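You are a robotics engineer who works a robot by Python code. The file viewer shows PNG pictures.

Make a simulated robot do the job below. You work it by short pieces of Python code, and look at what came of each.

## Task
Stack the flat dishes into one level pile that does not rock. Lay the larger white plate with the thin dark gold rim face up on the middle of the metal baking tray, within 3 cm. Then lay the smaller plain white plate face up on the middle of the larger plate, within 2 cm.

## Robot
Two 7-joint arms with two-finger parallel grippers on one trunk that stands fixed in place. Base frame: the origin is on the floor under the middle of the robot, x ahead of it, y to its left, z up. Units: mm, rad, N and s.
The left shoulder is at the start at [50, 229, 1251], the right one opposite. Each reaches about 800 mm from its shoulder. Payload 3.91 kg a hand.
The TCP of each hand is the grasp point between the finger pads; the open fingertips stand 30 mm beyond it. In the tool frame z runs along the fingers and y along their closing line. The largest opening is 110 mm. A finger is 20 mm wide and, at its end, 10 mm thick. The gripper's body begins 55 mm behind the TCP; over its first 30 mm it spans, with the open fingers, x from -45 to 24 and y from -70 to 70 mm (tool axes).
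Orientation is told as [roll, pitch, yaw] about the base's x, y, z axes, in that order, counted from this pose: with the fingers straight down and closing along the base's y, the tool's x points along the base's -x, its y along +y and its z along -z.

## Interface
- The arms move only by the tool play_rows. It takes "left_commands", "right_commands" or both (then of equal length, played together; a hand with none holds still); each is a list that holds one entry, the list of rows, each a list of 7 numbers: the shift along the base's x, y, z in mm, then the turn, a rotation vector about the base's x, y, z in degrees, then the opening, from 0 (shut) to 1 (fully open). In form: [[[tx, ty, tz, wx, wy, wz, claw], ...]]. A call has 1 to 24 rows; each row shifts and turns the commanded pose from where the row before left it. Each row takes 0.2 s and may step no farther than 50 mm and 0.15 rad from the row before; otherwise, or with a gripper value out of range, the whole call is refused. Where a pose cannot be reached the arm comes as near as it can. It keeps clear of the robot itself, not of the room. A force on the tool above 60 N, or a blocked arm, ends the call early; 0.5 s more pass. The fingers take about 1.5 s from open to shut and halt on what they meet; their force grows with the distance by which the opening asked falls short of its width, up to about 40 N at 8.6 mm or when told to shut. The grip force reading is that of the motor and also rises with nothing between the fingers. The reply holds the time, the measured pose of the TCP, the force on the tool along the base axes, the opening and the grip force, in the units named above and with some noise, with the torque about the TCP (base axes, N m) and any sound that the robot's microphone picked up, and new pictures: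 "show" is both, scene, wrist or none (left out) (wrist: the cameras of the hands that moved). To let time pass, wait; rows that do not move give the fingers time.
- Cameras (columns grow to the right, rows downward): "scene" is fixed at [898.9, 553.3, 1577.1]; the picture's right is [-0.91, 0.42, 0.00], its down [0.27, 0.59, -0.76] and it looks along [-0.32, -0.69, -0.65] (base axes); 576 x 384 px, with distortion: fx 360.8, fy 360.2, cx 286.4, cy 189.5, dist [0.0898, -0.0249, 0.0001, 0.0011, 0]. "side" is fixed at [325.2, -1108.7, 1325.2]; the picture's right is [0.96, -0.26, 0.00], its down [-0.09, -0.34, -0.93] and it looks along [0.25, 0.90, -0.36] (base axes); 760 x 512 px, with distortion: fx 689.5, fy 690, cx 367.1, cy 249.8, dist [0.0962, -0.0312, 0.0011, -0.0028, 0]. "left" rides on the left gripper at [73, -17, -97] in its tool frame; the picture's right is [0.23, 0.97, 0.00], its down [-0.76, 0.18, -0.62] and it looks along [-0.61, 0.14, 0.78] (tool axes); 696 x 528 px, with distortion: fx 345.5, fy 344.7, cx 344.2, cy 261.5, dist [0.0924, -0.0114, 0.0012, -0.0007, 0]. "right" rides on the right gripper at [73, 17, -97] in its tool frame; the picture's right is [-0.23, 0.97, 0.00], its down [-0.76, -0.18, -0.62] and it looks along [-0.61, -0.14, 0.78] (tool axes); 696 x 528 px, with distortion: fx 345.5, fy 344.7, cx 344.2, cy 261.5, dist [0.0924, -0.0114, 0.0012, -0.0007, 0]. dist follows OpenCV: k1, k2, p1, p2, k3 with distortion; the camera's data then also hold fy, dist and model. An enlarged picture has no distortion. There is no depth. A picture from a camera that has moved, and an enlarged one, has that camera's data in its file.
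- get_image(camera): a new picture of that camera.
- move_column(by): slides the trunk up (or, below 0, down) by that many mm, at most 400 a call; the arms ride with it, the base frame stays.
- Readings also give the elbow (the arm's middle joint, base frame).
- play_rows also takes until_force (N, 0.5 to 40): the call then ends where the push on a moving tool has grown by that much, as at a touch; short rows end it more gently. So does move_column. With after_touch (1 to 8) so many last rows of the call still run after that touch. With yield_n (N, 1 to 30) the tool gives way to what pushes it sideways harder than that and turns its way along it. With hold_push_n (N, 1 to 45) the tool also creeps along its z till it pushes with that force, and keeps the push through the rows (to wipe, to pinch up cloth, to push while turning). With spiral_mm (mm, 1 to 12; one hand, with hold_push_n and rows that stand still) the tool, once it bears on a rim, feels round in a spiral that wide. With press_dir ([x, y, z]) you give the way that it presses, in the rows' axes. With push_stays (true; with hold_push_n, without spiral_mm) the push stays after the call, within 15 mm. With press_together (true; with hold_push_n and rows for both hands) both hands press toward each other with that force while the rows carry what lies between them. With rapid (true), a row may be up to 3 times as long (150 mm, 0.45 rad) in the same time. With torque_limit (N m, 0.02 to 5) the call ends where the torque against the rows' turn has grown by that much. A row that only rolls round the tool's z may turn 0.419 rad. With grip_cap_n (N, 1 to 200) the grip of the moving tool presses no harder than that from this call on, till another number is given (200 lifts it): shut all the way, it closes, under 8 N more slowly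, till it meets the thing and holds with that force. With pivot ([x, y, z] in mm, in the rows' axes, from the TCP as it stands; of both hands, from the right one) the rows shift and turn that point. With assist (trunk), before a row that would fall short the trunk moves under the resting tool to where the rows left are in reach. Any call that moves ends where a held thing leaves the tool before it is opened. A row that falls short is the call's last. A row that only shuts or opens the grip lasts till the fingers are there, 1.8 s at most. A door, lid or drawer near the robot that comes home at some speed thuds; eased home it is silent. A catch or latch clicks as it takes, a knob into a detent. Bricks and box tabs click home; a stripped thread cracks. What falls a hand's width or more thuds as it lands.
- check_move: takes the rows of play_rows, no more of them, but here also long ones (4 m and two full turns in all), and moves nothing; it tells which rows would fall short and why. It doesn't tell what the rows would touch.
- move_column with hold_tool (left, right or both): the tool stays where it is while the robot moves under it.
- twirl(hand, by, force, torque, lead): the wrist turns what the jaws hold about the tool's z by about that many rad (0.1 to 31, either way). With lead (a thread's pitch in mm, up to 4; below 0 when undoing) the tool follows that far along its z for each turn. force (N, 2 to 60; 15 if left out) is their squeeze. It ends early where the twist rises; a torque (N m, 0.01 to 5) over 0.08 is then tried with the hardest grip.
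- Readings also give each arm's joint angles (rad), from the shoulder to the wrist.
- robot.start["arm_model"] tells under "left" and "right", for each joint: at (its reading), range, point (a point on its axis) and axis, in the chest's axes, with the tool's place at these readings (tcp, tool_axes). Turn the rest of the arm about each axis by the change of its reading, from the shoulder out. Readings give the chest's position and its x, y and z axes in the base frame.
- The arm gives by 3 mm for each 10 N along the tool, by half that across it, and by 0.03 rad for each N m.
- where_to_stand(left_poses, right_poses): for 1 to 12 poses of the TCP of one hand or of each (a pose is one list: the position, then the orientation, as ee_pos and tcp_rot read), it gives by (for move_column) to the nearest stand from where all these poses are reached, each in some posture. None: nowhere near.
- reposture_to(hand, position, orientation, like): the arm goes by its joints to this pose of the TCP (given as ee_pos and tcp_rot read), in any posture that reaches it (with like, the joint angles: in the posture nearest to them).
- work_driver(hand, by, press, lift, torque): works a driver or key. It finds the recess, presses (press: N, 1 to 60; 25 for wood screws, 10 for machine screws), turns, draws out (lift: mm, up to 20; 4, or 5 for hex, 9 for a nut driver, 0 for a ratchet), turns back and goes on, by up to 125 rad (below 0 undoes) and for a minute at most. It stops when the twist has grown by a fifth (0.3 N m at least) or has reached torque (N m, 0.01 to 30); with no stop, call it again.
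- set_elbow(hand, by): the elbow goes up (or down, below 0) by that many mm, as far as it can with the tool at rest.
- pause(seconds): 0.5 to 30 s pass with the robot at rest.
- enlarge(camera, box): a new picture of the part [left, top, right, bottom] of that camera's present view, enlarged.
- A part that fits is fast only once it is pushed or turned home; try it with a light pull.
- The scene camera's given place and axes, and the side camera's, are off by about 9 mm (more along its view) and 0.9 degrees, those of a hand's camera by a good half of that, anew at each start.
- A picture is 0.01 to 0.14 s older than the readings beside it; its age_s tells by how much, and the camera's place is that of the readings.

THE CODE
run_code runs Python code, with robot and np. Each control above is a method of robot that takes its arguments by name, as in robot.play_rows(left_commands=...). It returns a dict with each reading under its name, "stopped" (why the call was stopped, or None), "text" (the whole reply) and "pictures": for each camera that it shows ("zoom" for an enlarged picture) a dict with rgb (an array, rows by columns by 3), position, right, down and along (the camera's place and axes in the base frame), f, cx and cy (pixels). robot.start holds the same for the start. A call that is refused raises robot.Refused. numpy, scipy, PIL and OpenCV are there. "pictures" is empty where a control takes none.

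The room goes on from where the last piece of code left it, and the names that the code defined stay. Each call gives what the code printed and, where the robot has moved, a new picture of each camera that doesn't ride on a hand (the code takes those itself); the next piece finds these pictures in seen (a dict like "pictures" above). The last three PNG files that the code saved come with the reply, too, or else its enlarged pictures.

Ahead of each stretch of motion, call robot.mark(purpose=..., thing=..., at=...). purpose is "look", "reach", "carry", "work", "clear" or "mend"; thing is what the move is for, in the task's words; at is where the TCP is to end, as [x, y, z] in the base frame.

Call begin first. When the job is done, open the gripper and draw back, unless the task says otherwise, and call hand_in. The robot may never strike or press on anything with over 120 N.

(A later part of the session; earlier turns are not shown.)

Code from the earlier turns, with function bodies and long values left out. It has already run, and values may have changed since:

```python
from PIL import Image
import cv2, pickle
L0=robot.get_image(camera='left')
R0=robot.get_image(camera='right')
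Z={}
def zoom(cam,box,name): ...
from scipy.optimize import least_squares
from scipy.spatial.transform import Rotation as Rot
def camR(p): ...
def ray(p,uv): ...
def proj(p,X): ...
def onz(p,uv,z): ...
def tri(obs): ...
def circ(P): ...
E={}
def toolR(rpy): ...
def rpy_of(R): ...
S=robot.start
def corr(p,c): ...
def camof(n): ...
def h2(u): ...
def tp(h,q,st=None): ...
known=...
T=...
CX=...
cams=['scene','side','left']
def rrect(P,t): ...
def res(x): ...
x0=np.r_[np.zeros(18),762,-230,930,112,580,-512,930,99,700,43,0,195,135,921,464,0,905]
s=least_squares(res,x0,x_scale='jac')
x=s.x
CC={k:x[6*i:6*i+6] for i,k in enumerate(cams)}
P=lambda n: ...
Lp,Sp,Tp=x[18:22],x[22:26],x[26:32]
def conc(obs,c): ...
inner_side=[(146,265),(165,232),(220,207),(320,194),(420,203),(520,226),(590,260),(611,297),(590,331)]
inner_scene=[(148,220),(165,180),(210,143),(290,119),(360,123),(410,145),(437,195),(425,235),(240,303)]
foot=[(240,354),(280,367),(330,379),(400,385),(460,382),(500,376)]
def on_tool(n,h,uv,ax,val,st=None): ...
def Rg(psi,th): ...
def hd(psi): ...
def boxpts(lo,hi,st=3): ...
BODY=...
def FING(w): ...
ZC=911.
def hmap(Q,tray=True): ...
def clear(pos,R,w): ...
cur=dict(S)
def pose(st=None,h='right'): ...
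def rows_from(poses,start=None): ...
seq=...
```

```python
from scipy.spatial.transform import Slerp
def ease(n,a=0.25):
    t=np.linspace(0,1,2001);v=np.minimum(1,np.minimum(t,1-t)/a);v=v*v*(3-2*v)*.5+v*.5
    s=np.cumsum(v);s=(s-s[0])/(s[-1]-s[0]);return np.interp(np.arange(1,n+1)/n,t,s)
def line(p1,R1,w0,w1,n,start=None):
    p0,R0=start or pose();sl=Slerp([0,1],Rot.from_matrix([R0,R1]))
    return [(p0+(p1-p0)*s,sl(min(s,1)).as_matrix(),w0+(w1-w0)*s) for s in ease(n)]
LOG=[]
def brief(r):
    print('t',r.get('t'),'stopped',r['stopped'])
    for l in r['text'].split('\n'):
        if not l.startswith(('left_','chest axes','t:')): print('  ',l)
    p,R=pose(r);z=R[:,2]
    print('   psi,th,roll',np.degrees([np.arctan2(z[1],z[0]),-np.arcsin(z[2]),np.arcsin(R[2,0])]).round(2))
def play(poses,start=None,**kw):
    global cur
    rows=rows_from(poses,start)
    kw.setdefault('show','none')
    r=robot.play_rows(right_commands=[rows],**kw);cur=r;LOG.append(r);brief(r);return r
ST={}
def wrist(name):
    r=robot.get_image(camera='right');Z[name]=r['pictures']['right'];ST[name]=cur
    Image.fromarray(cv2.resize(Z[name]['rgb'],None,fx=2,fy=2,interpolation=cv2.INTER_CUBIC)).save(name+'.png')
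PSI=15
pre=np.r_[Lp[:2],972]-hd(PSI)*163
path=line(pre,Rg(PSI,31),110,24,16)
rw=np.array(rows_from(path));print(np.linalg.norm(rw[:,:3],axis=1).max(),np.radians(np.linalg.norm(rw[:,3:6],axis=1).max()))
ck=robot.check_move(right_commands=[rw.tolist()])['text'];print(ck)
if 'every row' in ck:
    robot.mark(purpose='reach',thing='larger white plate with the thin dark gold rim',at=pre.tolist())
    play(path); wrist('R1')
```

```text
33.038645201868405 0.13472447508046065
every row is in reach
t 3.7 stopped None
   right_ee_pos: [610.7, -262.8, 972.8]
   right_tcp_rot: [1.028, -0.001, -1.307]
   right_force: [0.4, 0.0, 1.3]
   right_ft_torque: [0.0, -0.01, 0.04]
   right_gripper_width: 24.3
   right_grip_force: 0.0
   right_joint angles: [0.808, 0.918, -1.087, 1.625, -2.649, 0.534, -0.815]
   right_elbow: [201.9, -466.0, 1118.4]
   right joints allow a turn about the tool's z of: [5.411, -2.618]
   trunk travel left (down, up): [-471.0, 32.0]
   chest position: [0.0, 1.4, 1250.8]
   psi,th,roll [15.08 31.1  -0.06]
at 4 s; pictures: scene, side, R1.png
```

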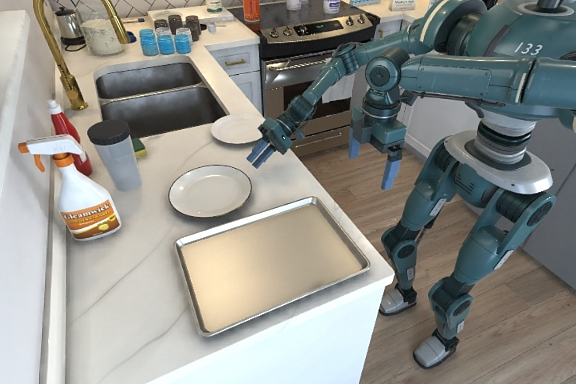

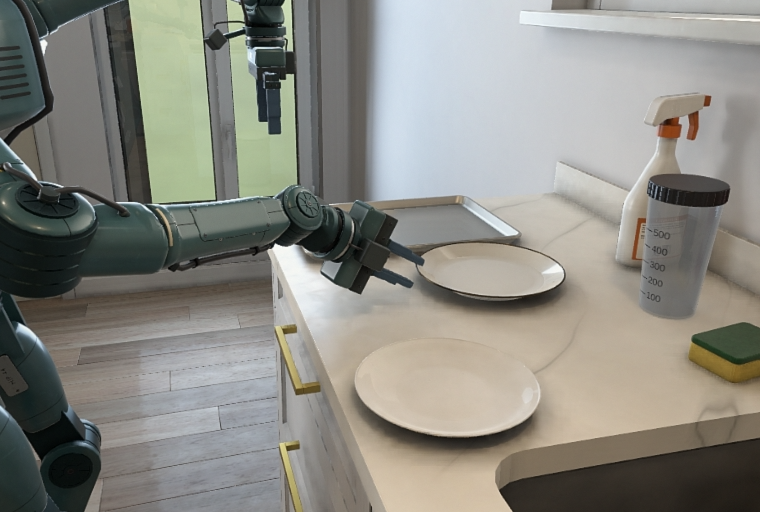

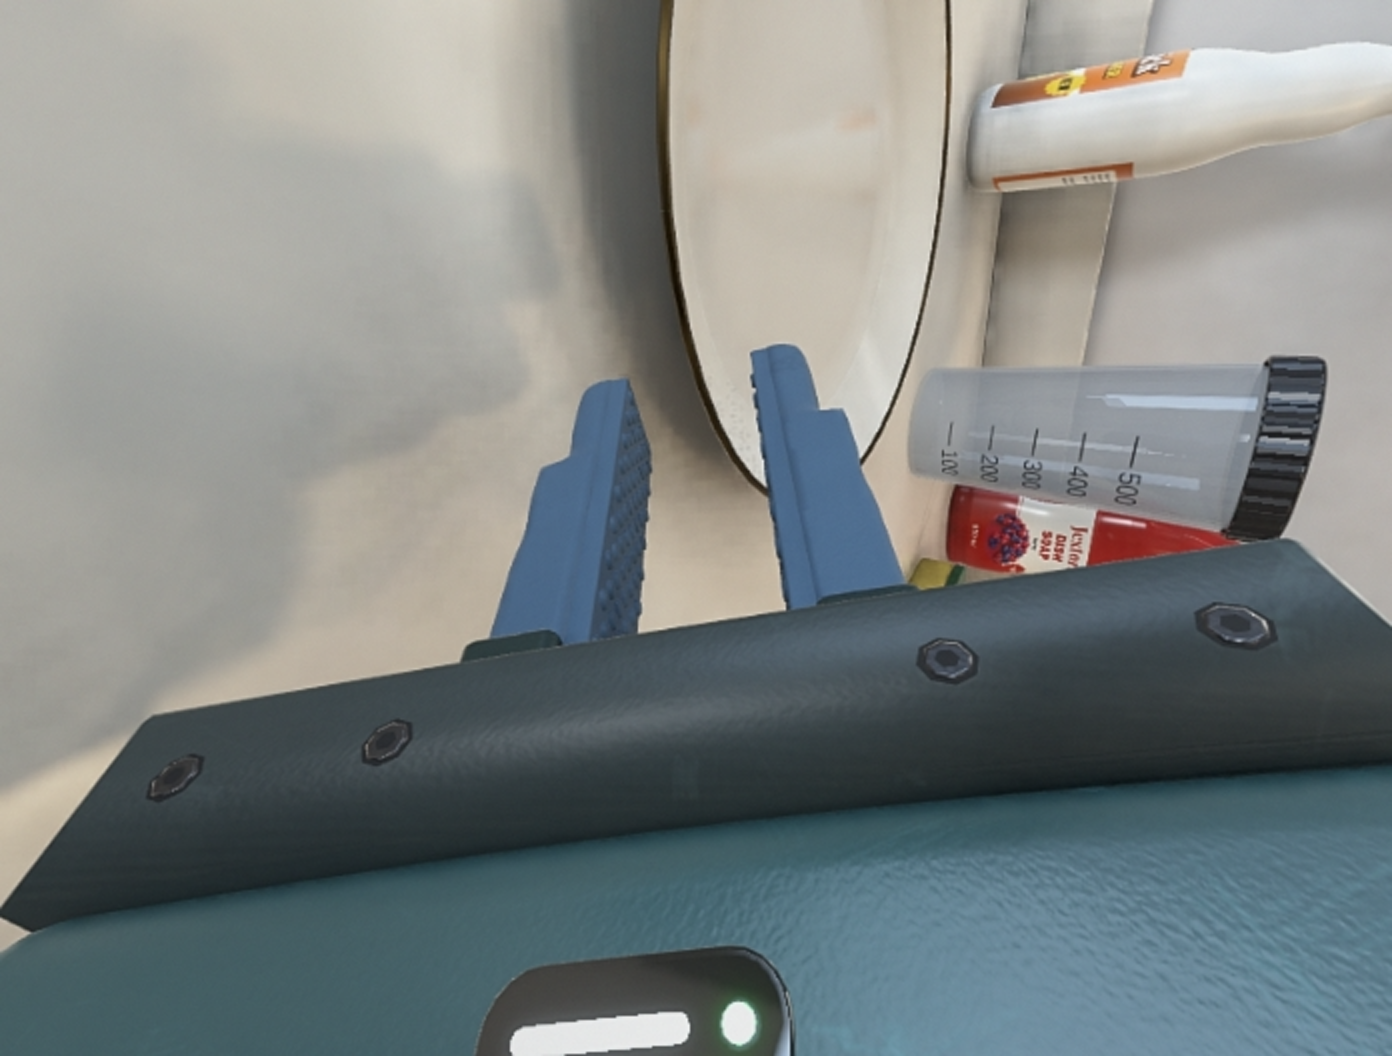

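```python
zoom('side',[340,200,490,300],'side1');zoom('scene',[205,120,301,184],'scene1')
ST['side1']=ST['scene1']=cur
def ring(c,r=None,z=None,n=72):
    a=np.linspace(0,2*np.pi,n,endpoint=False);r=c[3] if r is None else r;z=c[2] if z is None else z
    return np.c_[c[0]+r*np.cos(a),c[1]+r*np.sin(a),np.full(n,z)]
def overlay(n,sets,sc=2,p=None):
    p=p or P(n);im=cv2.resize(p['rgb'],None,fx=sc,fy=sc,interpolation=cv2.INTER_CUBIC)
    for X,col in zip(sets,[(255,0,0),(0,255,0),(0,0,255),(255,255,0)]):
        X=np.atleast_2d(X);c=(X-p['position'])@camR(p).T;X=X[(c[:,2]>5)&(np.hypot(c[:,0],c[:,1])<1.4*c[:,2])]
        if len(X):
            for u in proj(p,X): cv2.circle(im,tuple(int(v) for v in np.round((u+.5)*sc-.5)),2,col,-1)
    Image.fromarray(im).save(n+'_o.png')
def tips(st=None):
    st=st or cur;w=st['right_gripper_width']/2
    return np.array([tp('right',[x,y,30],st) for x in(-10,10) for y in(-w-10,-w,w,w+10)])
for n in('side1','scene1','R1'): overlay(n,[tips(),ring(Lp)])
print(proj(P('R1'),tips())*2+.5)
```

```text
side1 (511, 760, 3) {'position': array([  325.2, -1108.7,  1325.2]), 'right': array([ 0.965, -0.264,  0.   ]), 'down': array([-0.094, -0.344, -0.934]), 'along': array([ 0.247,  0.901, -0.356]), 'f': 3497.5, 'cx': 137.3, 'cy': 254.3, 'age_s': 0.078}
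scene1 (384, 576, 3) {'position': array([ 898.9,  553.3, 1577.1]), 'right': array([-0.908,  0.42 ,  0.   ]), 'down': array([ 0.271,  0.586, -0.764]), 'along': array([-0.321, -0.693, -0.645]), 'f': 2169.8, 'cx': 487.8, 'cy': 417.2, 'age_s': 0.065}
[[595.475 478.342]
 [638.584 469.892]
 [746.464 448.566]
 [792.47  439.394]
 [564.917 400.418]
 [611.632 390.552]
 [728.693 365.295]
 [778.733 354.267]]
at 4 s; pictures: side1_o.png, scene1_o.png, R1_o.png
```

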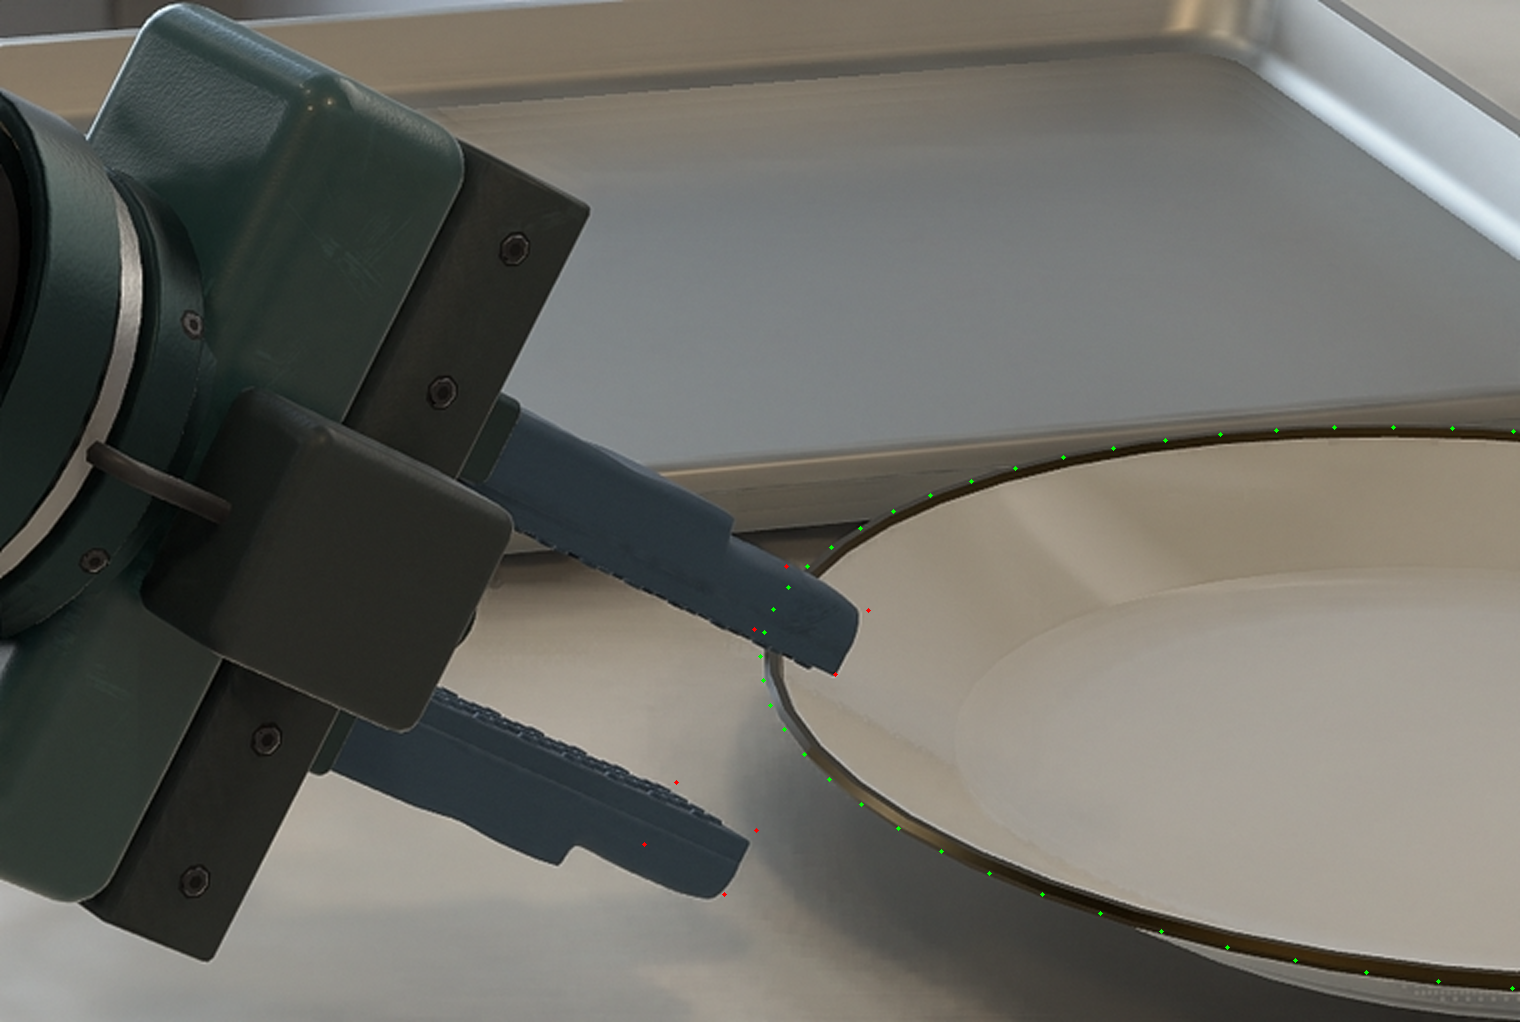

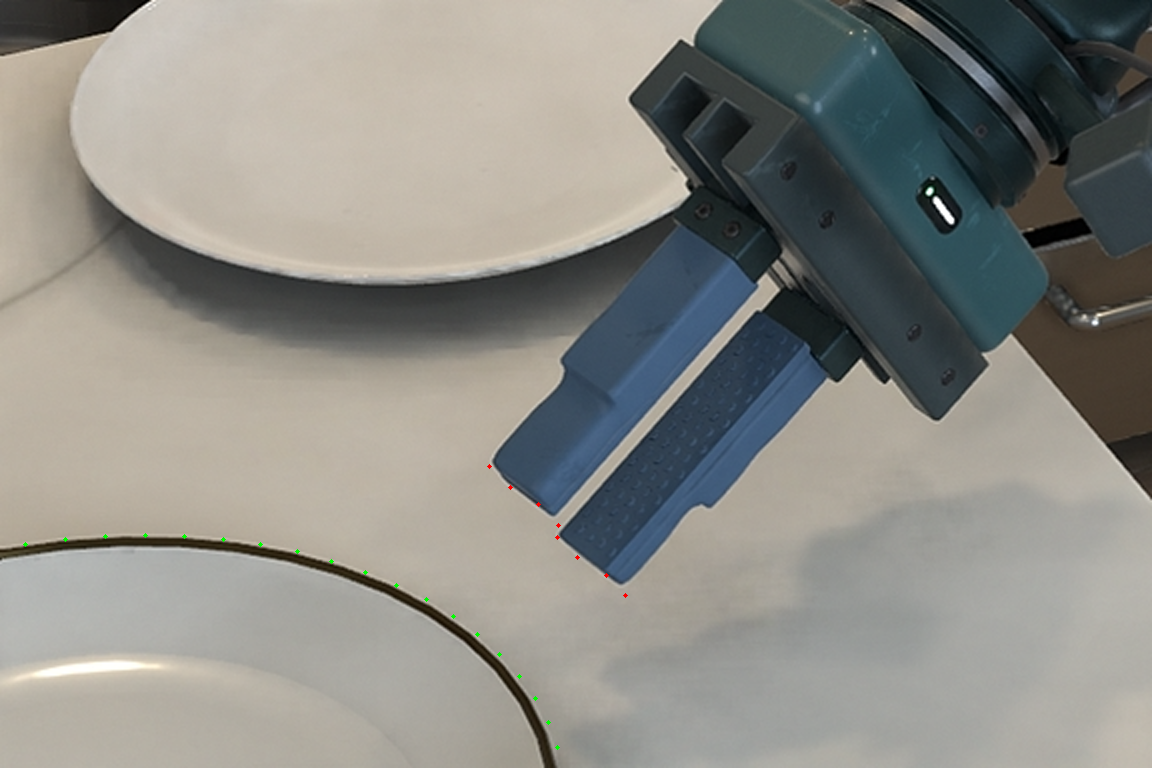

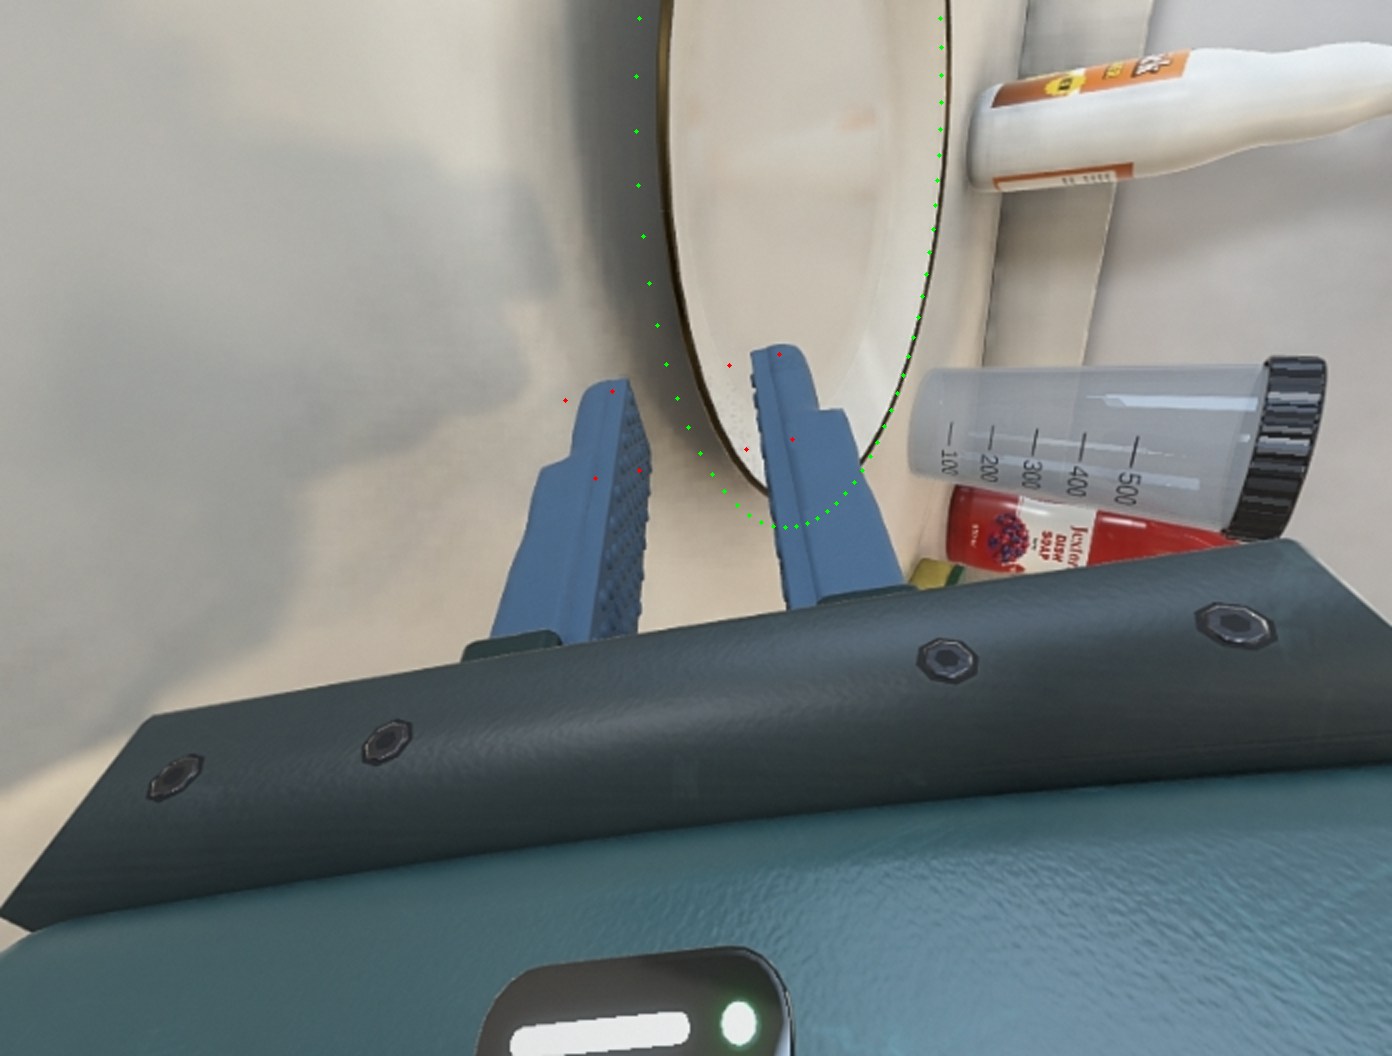

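```python
for z in (906,909,912,915):
    a=onz(P('sideS'),[(640,467),(700,456),(759,446)],z);b=onz(P('sceneS'),[(0,176),(60,163),(125,148)],z)
    c=onz(P('sideS'),[(675,203),(715,181),(750,147)],z);d=onz(P('sceneS'),[(135,247),(100,275),(60,296),(10,335)],z)
    print(z,a[:,:2].round(1).tolist(),b[:,:2].round(1).tolist(),'\n    ',c[:,:2].round(1).tolist(),d[:,:2].round(1).tolist())
w=cur['right_gripper_width']/2+0.8
known+=[('side1',tp('right',[-10,w,29.7],cur),h2((834,675))),('side1',tp('right',[-10,-w,29.7],cur),h2((749,843))),
('scene1',tp('right',[10,w,29.7],cur),h2((554,517))),('scene1',tp('right',[-10,-w,29.7],cur),h2((559,535))),
('R1',tp('right',[10,w,29.7],cur),h2((751,351))),('R1',tp('right',[10,-w,29.7],cur),h2((627,378))),('R1',tp('right',[-10,-w,29.7],cur),h2((651,455))),
('R0',tp('right',[10,55.8,29.7],S),np.array((486,151))),('R0',tp('right',[10,-55.8,29.7],S),np.array((218,209))),('R0',tp('right',[-10,-55.8,29.7],S),np.array((236,243))),('R0',tp('right',[-10,55.8,29.7],S),np.array((485,195)))]
E['R1L']=h2([(661,0),(656,100),(659,200),(670,290),(690,370),(715,430),(750,483),(953,20),(951,120),(939,230),(918,330),(897,400),(868,456)]);Z['R1L']=Z['R1']
cams=['scene','side','left','right']
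def res(x):
    C={k:x[6*i:6*i+6] for i,k in enumerate(cams)};o=24
    Lp,Sp,t,ce=x[o:o+4],x[o+4:o+8],x[o+8:o+14],x[o+14:o+18]
    P=lambda n:corr(Z[n],C[camof(n)])
    r=[]
    for k in cams:
        f=1 if k in('scene','side') else .55
        r+=list(C[k][:3]/(f*np.array([5,5,8])))+list(C[k][3:]/(f*0.009))
    for n,X,u in known: r+=list((proj(P(n),X)[0]-u)/(1.2 if n[0]=='R' else 2))
    for n in E:
        c=Lp if n[-1]=='L' else Sp
        r+=list((np.linalg.norm(onz(P(n),E[n],c[2])[:,:2]-c[:2],axis=1)-c[3])/2.5)
    for n in T: r+=list(rrect(onz(P(n),T[n],t[5]),t)/(5 if n=='L0' else 2.5))
    for n in CX:
        Q=onz(P(n),CX[n],ce[2]); r+=list((Q[:,0]-ce[0]-ce[1]*Q[:,1])/(5 if n=='L0' else 2.5))
    for n,u in (('sideS',[(640,467),(700,456),(759,446)]),('sceneS',[(0,176),(60,163),(125,148)])):
        r+=list((onz(P(n),u,ce[2])[:,1]-ce[3])/2)
    return np.array(r)
x0=np.r_[x[:18],np.zeros(6),x[18:],-590]
s=least_squares(res,x0,x_scale='jac');x2=s.x
CC={k:x2[6*i:6*i+6] for i,k in enumerate(cams)}
Lp,Sp,Tp=x2[24:28],x2[28:32],x2[32:38]
print(CC,'\n',Lp,Sp,Tp,x2[38:],s.cost);print(np.sqrt(np.diag(np.linalg.inv(s.jac.T@s.jac)))[24:])
print('foot',conc([('sideL',foot)],Lp),'inner',conc([('sceneL',inner_scene)],Lp))
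overlay('R1',[tips(),ring(Lp)])
print(on_tool('side1','right',h2([(210,962),(589,209),(85,903)]),0,-23.5,cur))
print(on_tool('side1','right',h2([(749,843),(728,885),(708,898),(680,893),(575,846),(560,865),(490,838),(440,812),(335,772)]),0,-10,cur))
```

```text
906 [[632.1, -602.2], [651.4, -602.1], [670.3, -602.3]] [[729.0, -623.6], [692.2, -623.4], [651.4, -624.2]] 
     [[713.7, -471.8], [734.6, -461.9], [759.0, -443.4]] [[677.7, -512.6], [703.8, -492.6], [729.8, -481.3], [764.2, -455.5]]
909 [[630.0, -605.8], [649.1, -605.7], [667.9, -605.9]] [[729.7, -618.3], [693.2, -618.1], [652.5, -619.0]] 
     [[710.9, -476.4], [731.7, -466.5], [755.9, -448.2]] [[678.6, -507.8], [704.7, -487.9], [730.5, -476.6], [764.8, -450.9]]
912 [[627.8, -609.4], [646.7, -609.3], [665.4, -609.5]] [[730.5, -613.1], [694.1, -612.9], [653.6, -613.7]] 
     [[708.2, -480.9], [728.8, -471.1], [752.8, -452.9]] [[679.6, -503.1], [705.6, -483.3], [731.3, -472.0], [765.4, -446.4]]
915 [[625.6, -613.1], [644.4, -612.9], [663.0, -613.1]] [[731.2, -607.8], [695.0, -607.6], [654.7, -608.5]] 
     [[705.4, -485.4], [725.9, -475.7], [749.8, -457.6]] [[680.6, -498.3], [706.4, -478.6], [732.0, -467.4], [766.0, -441.9]]
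{'scene': array([-0.239, -0.718, -5.555,  0.003, -0.001, -0.   ]), 'side': array([-0.677, -2.968, -4.64 , -0.007, -0.008,  0.006]), 'left': array([ 0.439,  2.818,  7.46 ,  0.003,  0.   , -0.001]), 'right': array([-2.674,  3.109, -2.905,  0.006,  0.   ,  0.004])} 
 [ 769.875 -219.336  938.012  113.087] [ 586.206 -503.103  932.969   99.996] [710.244  54.288   0.005 195.292 140.08  928.364] [ 470.655   -0.003  912.935 -608.822] 31.01735544629761
[0.753 0.91  0.475 0.434 0.906 1.167 0.696 0.434 1.114 1.705 0.006 0.921 2.268 1.221 1.505 0.004 0.941 1.386]
foot (array([913.997,  70.84 ]), np.float64(0.31297406951093765)) inner (array([923.617,  82.832]), np.float64(0.30271210585742453))
[[-23.5   -55.097 -55.718]
 [-23.5    54.879 -56.193]
 [-23.5   -54.092 -78.16 ]]
[[-10.    -13.152  29.567]
 [-10.    -19.704  29.646]
 [-10.    -22.489  27.462]
 [-10.    -23.414  22.484]
 [-10.    -23.27    1.789]
 [-10.    -26.487   0.949]
 [-10.    -26.908 -12.203]
 [-10.    -26.37  -21.994]
 [-10.    -27.052 -41.055]]
at 4 s; pictures: R1_o.png
```

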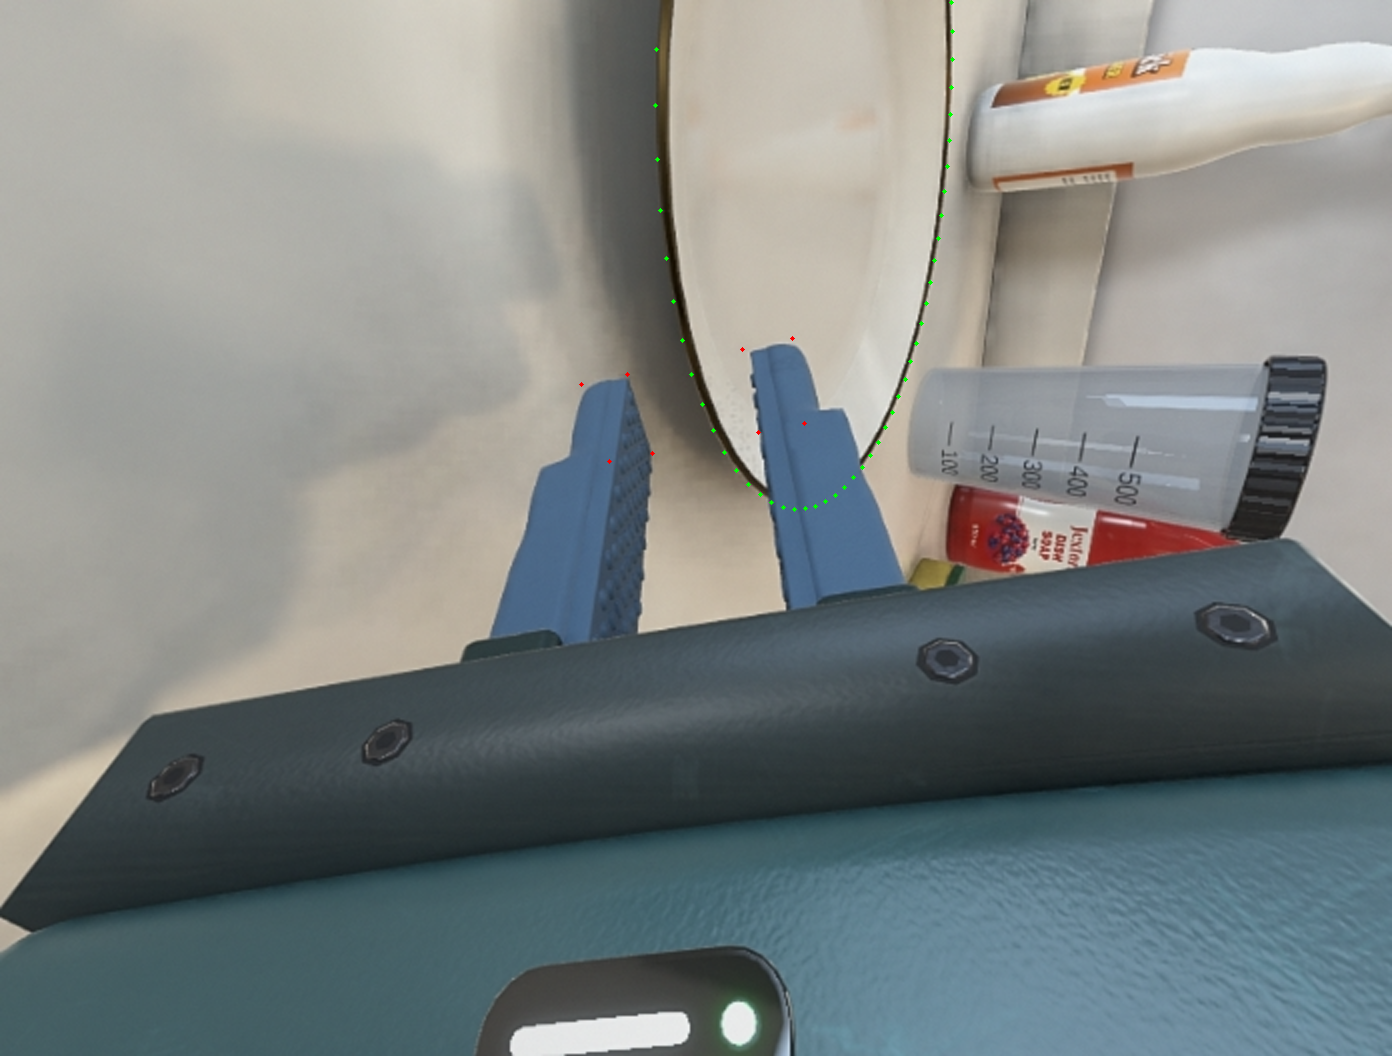

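```python
ZC=913.3
g1=np.r_[Lp[:2],945.9]-hd(PSI)*116
robot.mark(purpose='reach',thing='larger white plate with the thin dark gold rim',at=g1.tolist())
print(g1)
play(line(g1,Rg(PSI,30),24,16,8),until_force=6)
wrist('R2');zoom('side',[370,230,490,310],'side2');ST['side2']=cur
```

```text
[ 657.827 -249.359  945.9  ]
t 6.7 stopped None
   right_ee_pos: [660.0, -250.2, 944.5]
   right_tcp_rot: [1.051, 0.002, -1.313]
   right_force: [-0.1, 0.1, 1.0]
   right_ft_torque: [-0.01, 0.0, 0.03]
   right_gripper_width: 15.0
   right_grip_force: 0.1
   right_joint angles: [0.855, 0.744, -1.114, 1.351, -2.642, 0.431, -0.883]
   right_elbow: [236.4, -426.8, 1100.6]
   right joints allow a turn about the tool's z of: [5.411, -2.618]
   trunk travel left (down, up): [-471.0, 32.0]
   chest position: [0.0, 1.4, 1250.8]
   psi,th,roll [14.84 29.78  0.11]
side2 (511, 760, 3) {'position': array([  325.2, -1108.7,  1325.2]), 'right': array([ 0.965, -0.264,  0.   ]), 'down': array([-0.094, -0.344, -0.934]), 'along': array([ 0.247,  0.901, -0.356]), 'f': 4373.7, 'cx': -18.7, 'cy': 127.6, 'age_s': 0.104}
at 7 s; pictures: scene, side, R2.png, side2.png
```

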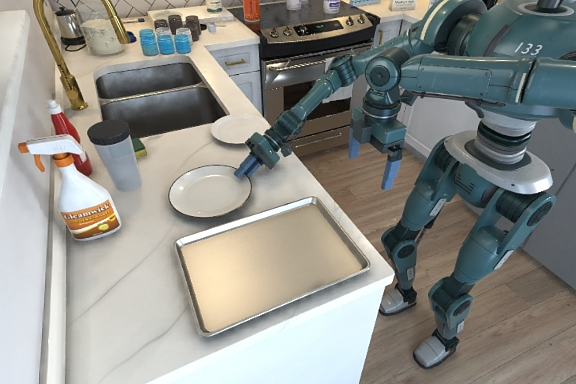

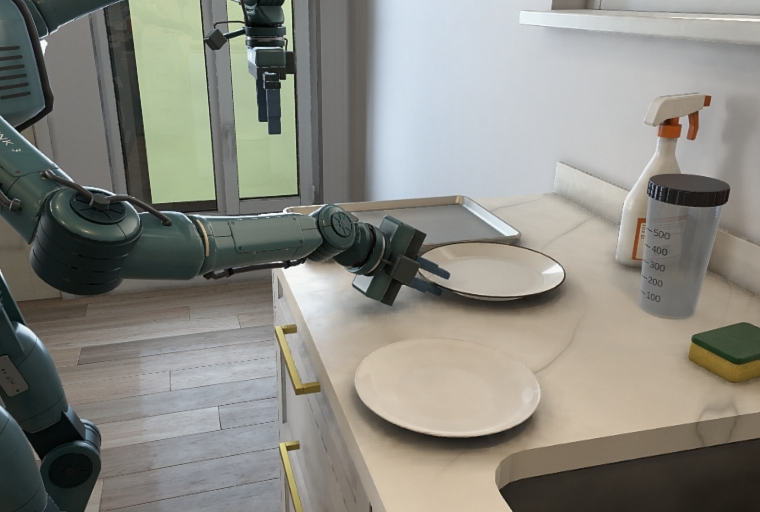

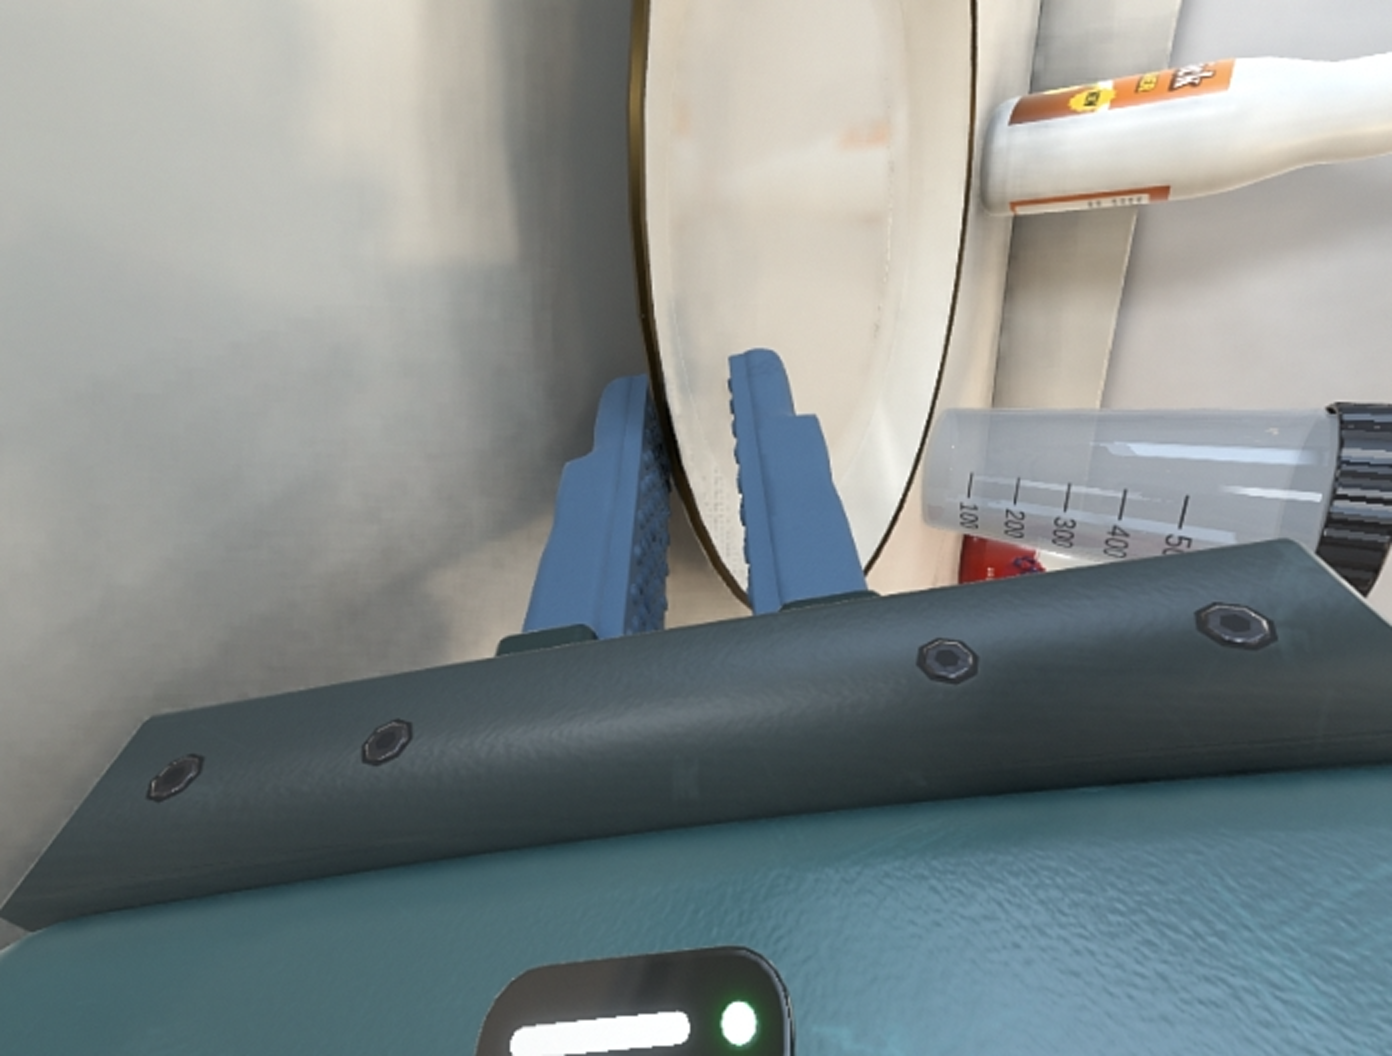

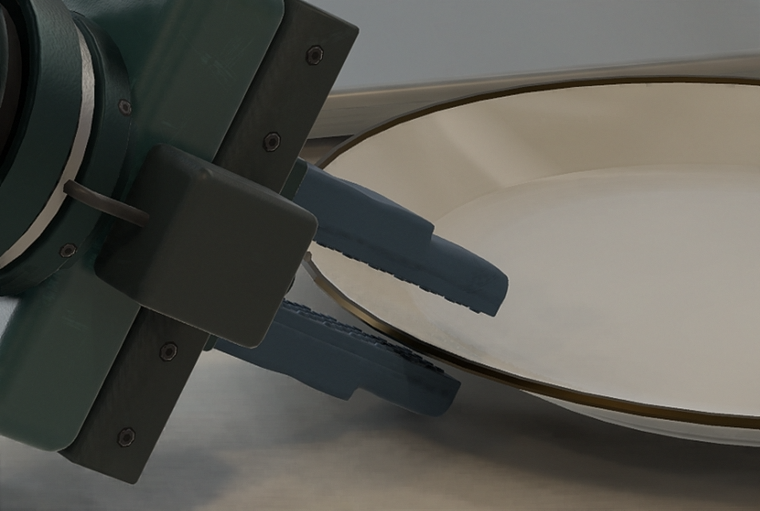

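```python
p,R=pose()
e=np.r_[Lp[:3]]-hd(PSI)*112.5
print('edge in tool',(e-p)@R)
near=np.array([np.r_[Lp[:3]]-hd(PSI+a)*112.5 for a in(-5,0,5)])
for n in('side2','R2'): overlay(n,[tips(),ring(Lp),near])
zoom('scene',[195,130,291,194],'scene2');overlay('scene2',[tips(),ring(Lp),near])
```

```text
edge in tool [ 1.368 -4.832  4.625]
scene2 (384, 576, 3) {'position': array([ 898.9,  553.3, 1577.1]), 'right': array([-0.908,  0.42 ,  0.   ]), 'down': array([ 0.271,  0.586, -0.764]), 'along': array([-0.321, -0.693, -0.645]), 'f': 2167.1, 'cx': 547.3, 'cy': 356.9, 'age_s': 0.091}
at 7 s; pictures: R2_o.png, scene2.png, scene2_o.png
```

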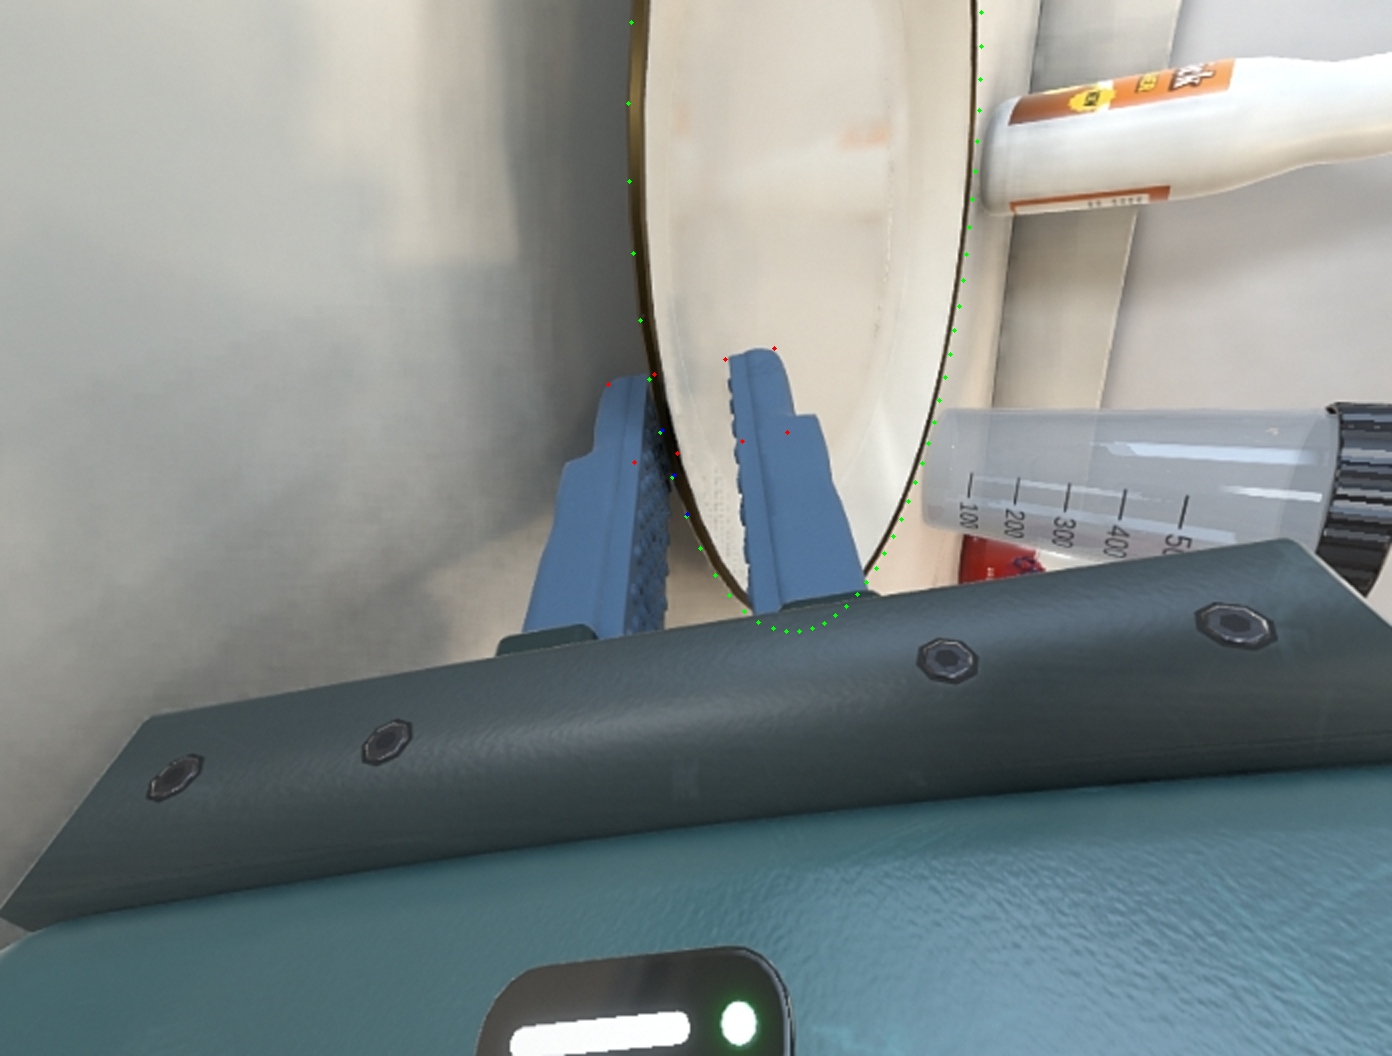

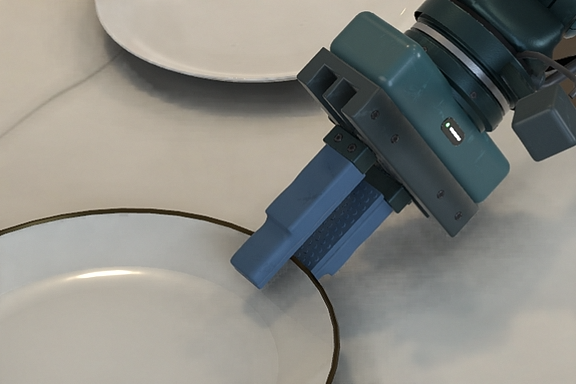

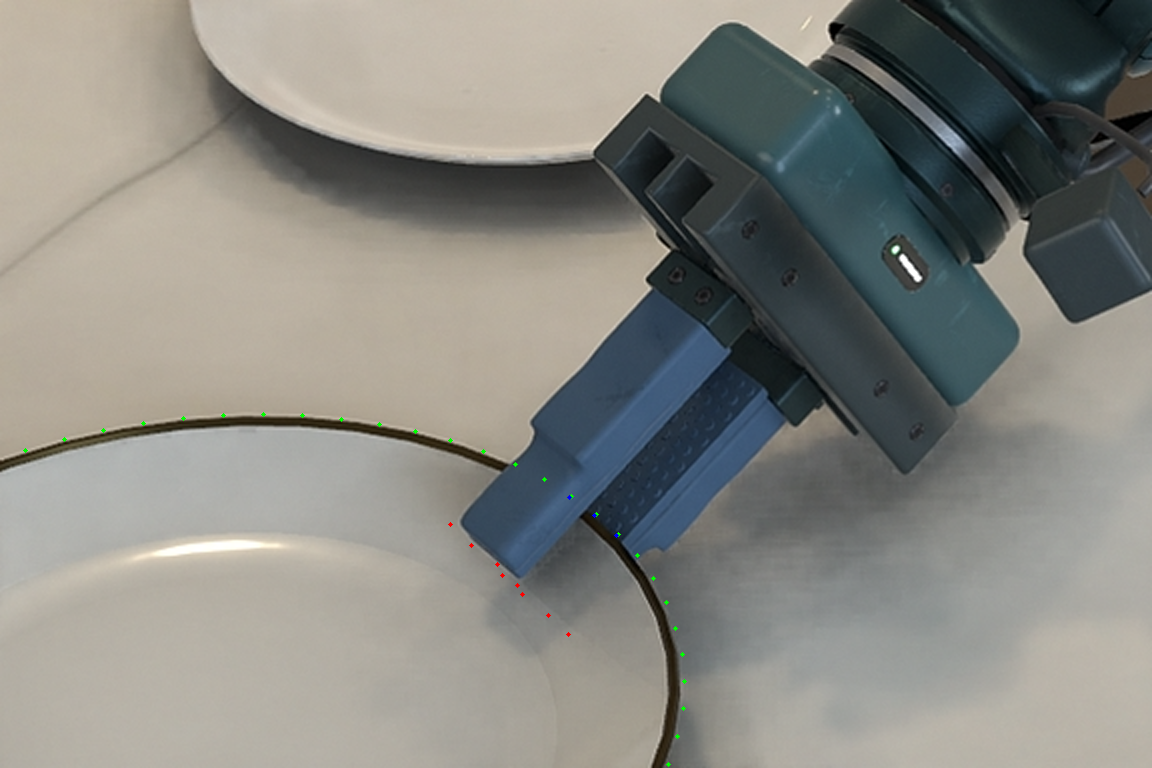

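```python
p,R=pose()
robot.mark(purpose='reach',thing='larger white plate with the thin dark gold rim',at=p.tolist())
play([(p,R,0)])
wrist('R3');zoom('side',[380,210,580,330],'side3');ST['side3']=cur
```

```text
t 7.9 stopped None
   right_ee_pos: [659.3, -251.3, 944.6]
   right_tcp_rot: [1.038, 0.003, -1.316]
   right_force: [0.0, -0.2, -1.2]
   right_mean force: [-0.1, -0.53, -0.13]
   right_ft_torque: [-0.08, 0.34, 0.0]
   right_gripper_width: 2.3
   right_grip_force: 40.0
   right_joint angles: [0.866, 0.744, -1.124, 1.353, -2.625, 0.447, -0.89]
   right_elbow: [239.2, -423.0, 1099.7]
   right joints allow a turn about the tool's z of: [5.411, -2.618]
   trunk travel left (down, up): [-471.0, 32.0]
   chest position: [0.4, 1.3, 1250.7]
   psi,th,roll [14.7  30.53  0.17]
side3 (511, 760, 3) {'position': array([  325.2, -1108.7,  1325.2]), 'right': array([ 0.965, -0.264,  0.   ]), 'down': array([-0.094, -0.344, -0.934]), 'along': array([ 0.247,  0.901, -0.356]), 'f': 2637.5, 'cx': -49.4, 'cy': 178.5, 'age_s': 0.104}
at 8 s; pictures: scene, side, R3.png, side3.png
```

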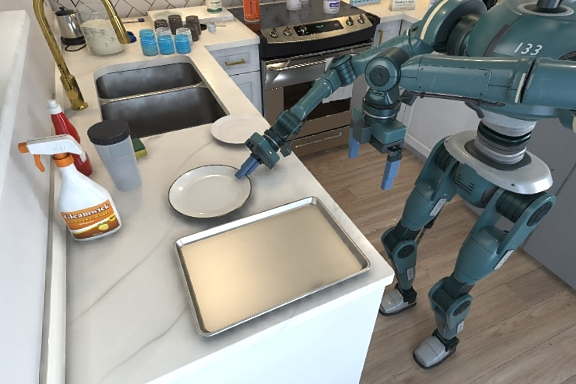

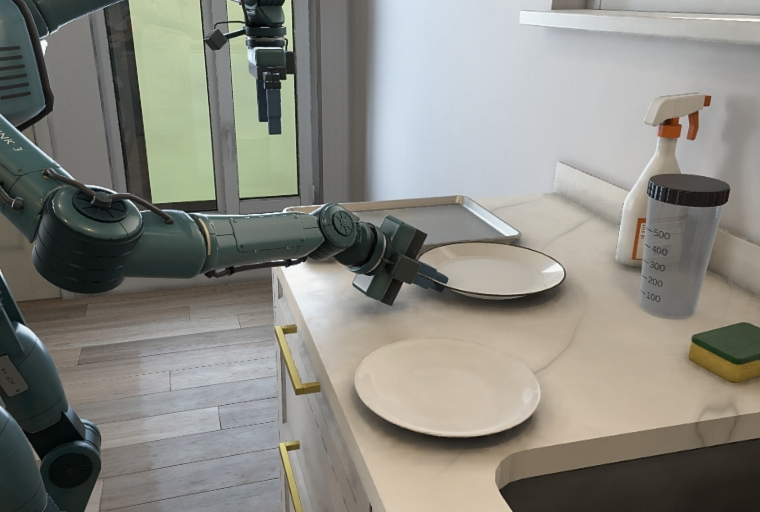

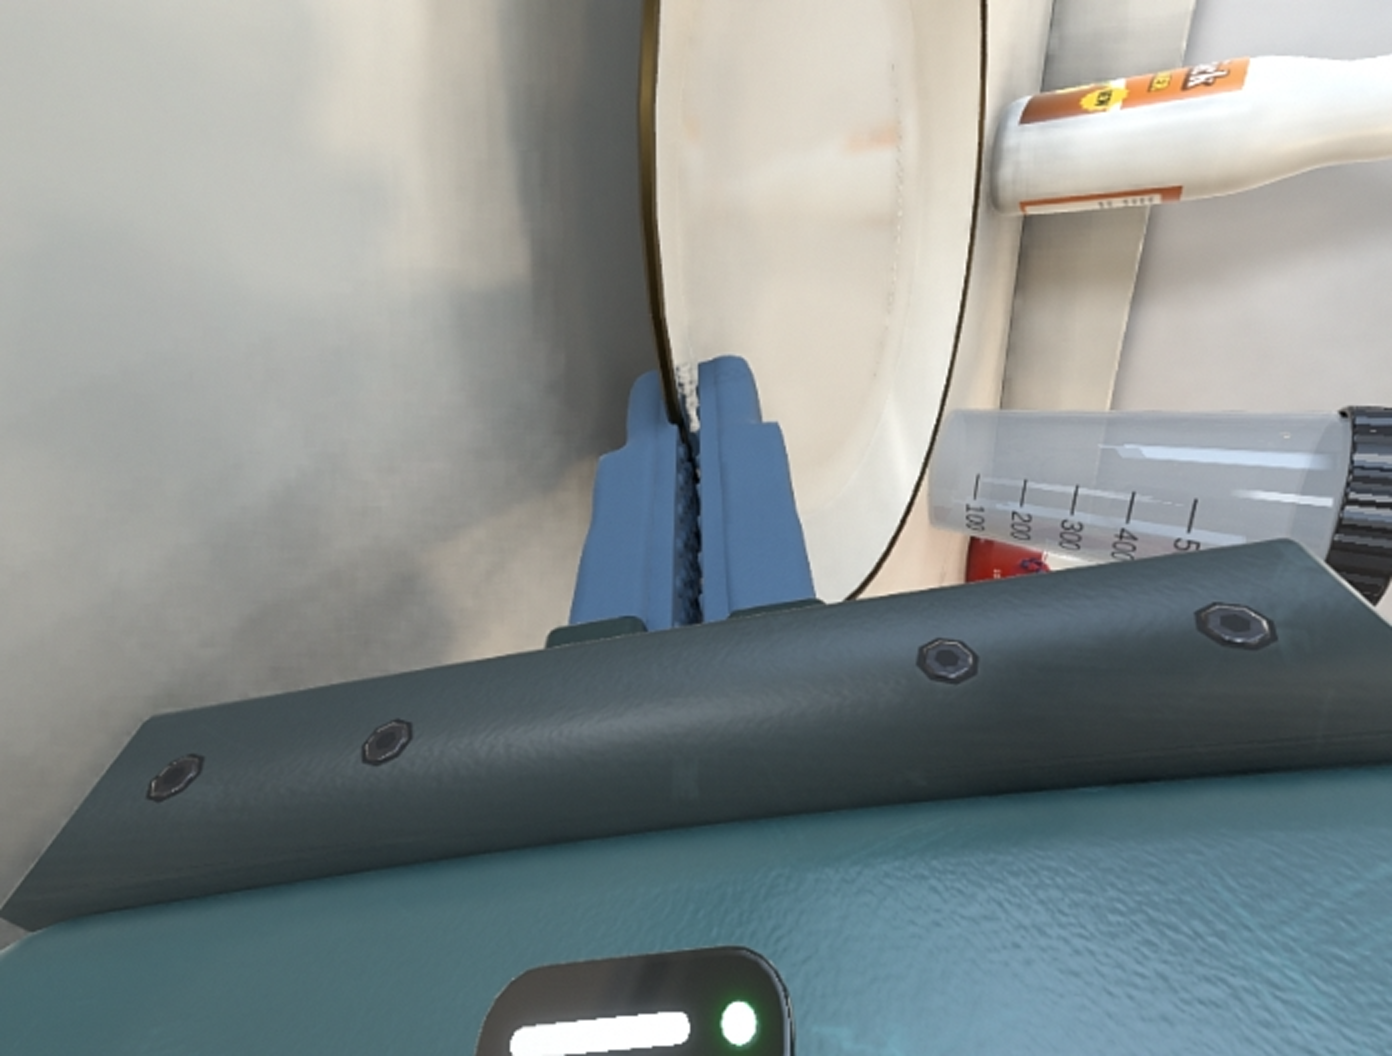

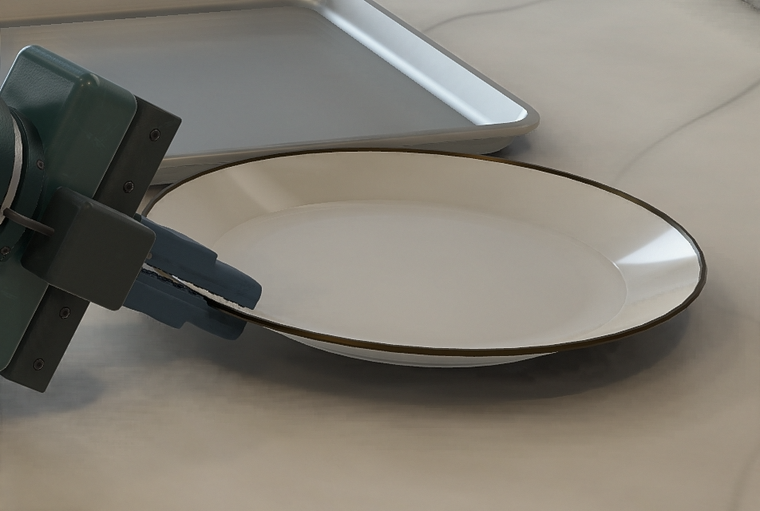

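```python
p,R=pose()
up=p+[-3,4,48]
robot.mark(purpose='carry',thing='larger white plate with the thin dark gold rim',at=up.tolist())
play(line(up,R,0,0,6))
wrist('R4');zoom('side',[380,175,580,305],'side4');zoom('scene',[155,135,275,215],'scene4');ST['side4']=ST['scene4']=cur
```

```text
t 9.5 stopped None
   right_ee_pos: [656.1, -245.5, 994.5]
   right_tcp_rot: [1.05, 0.004, -1.316]
   right_force: [-0.9, 0.5, 0.2]
   right_ft_torque: [-0.07, 0.15, 0.1]
   right_gripper_width: 5.5
   right_grip_force: 15.7
   right_joint angles: [0.92, 0.796, -1.105, 1.475, -2.574, 0.548, -0.897]
   right_elbow: [237.5, -437.2, 1116.8]
   right joints allow a turn about the tool's z of: [5.236, -2.793]
   trunk travel left (down, up): [-471.0, 32.0]
   chest position: [0.1, 1.3, 1250.8]
   psi,th,roll [14.73 29.84  0.23]
side4 (511, 760, 3) {'position': array([  325.2, -1108.7,  1325.2]), 'right': array([ 0.965, -0.264,  0.   ]), 'down': array([-0.094, -0.344, -0.934]), 'along': array([ 0.247,  0.901, -0.356]), 'f': 2637.5, 'cx': -49.4, 'cy': 292.8, 'age_s': 0.104}
scene4 (384, 576, 3) {'position': array([ 898.9,  553.3, 1577.1]), 'right': array([-0.908,  0.42 ,  0.   ]), 'down': array([ 0.271,  0.586, -0.764]), 'along': array([-0.321, -0.693, -0.645]), 'f': 1731.0, 'cx': 627.1, 'cy': 261.3, 'age_s': 0.091}
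at 9 s; pictures: scene, side, R4.png, side4.png, scene4.png
```

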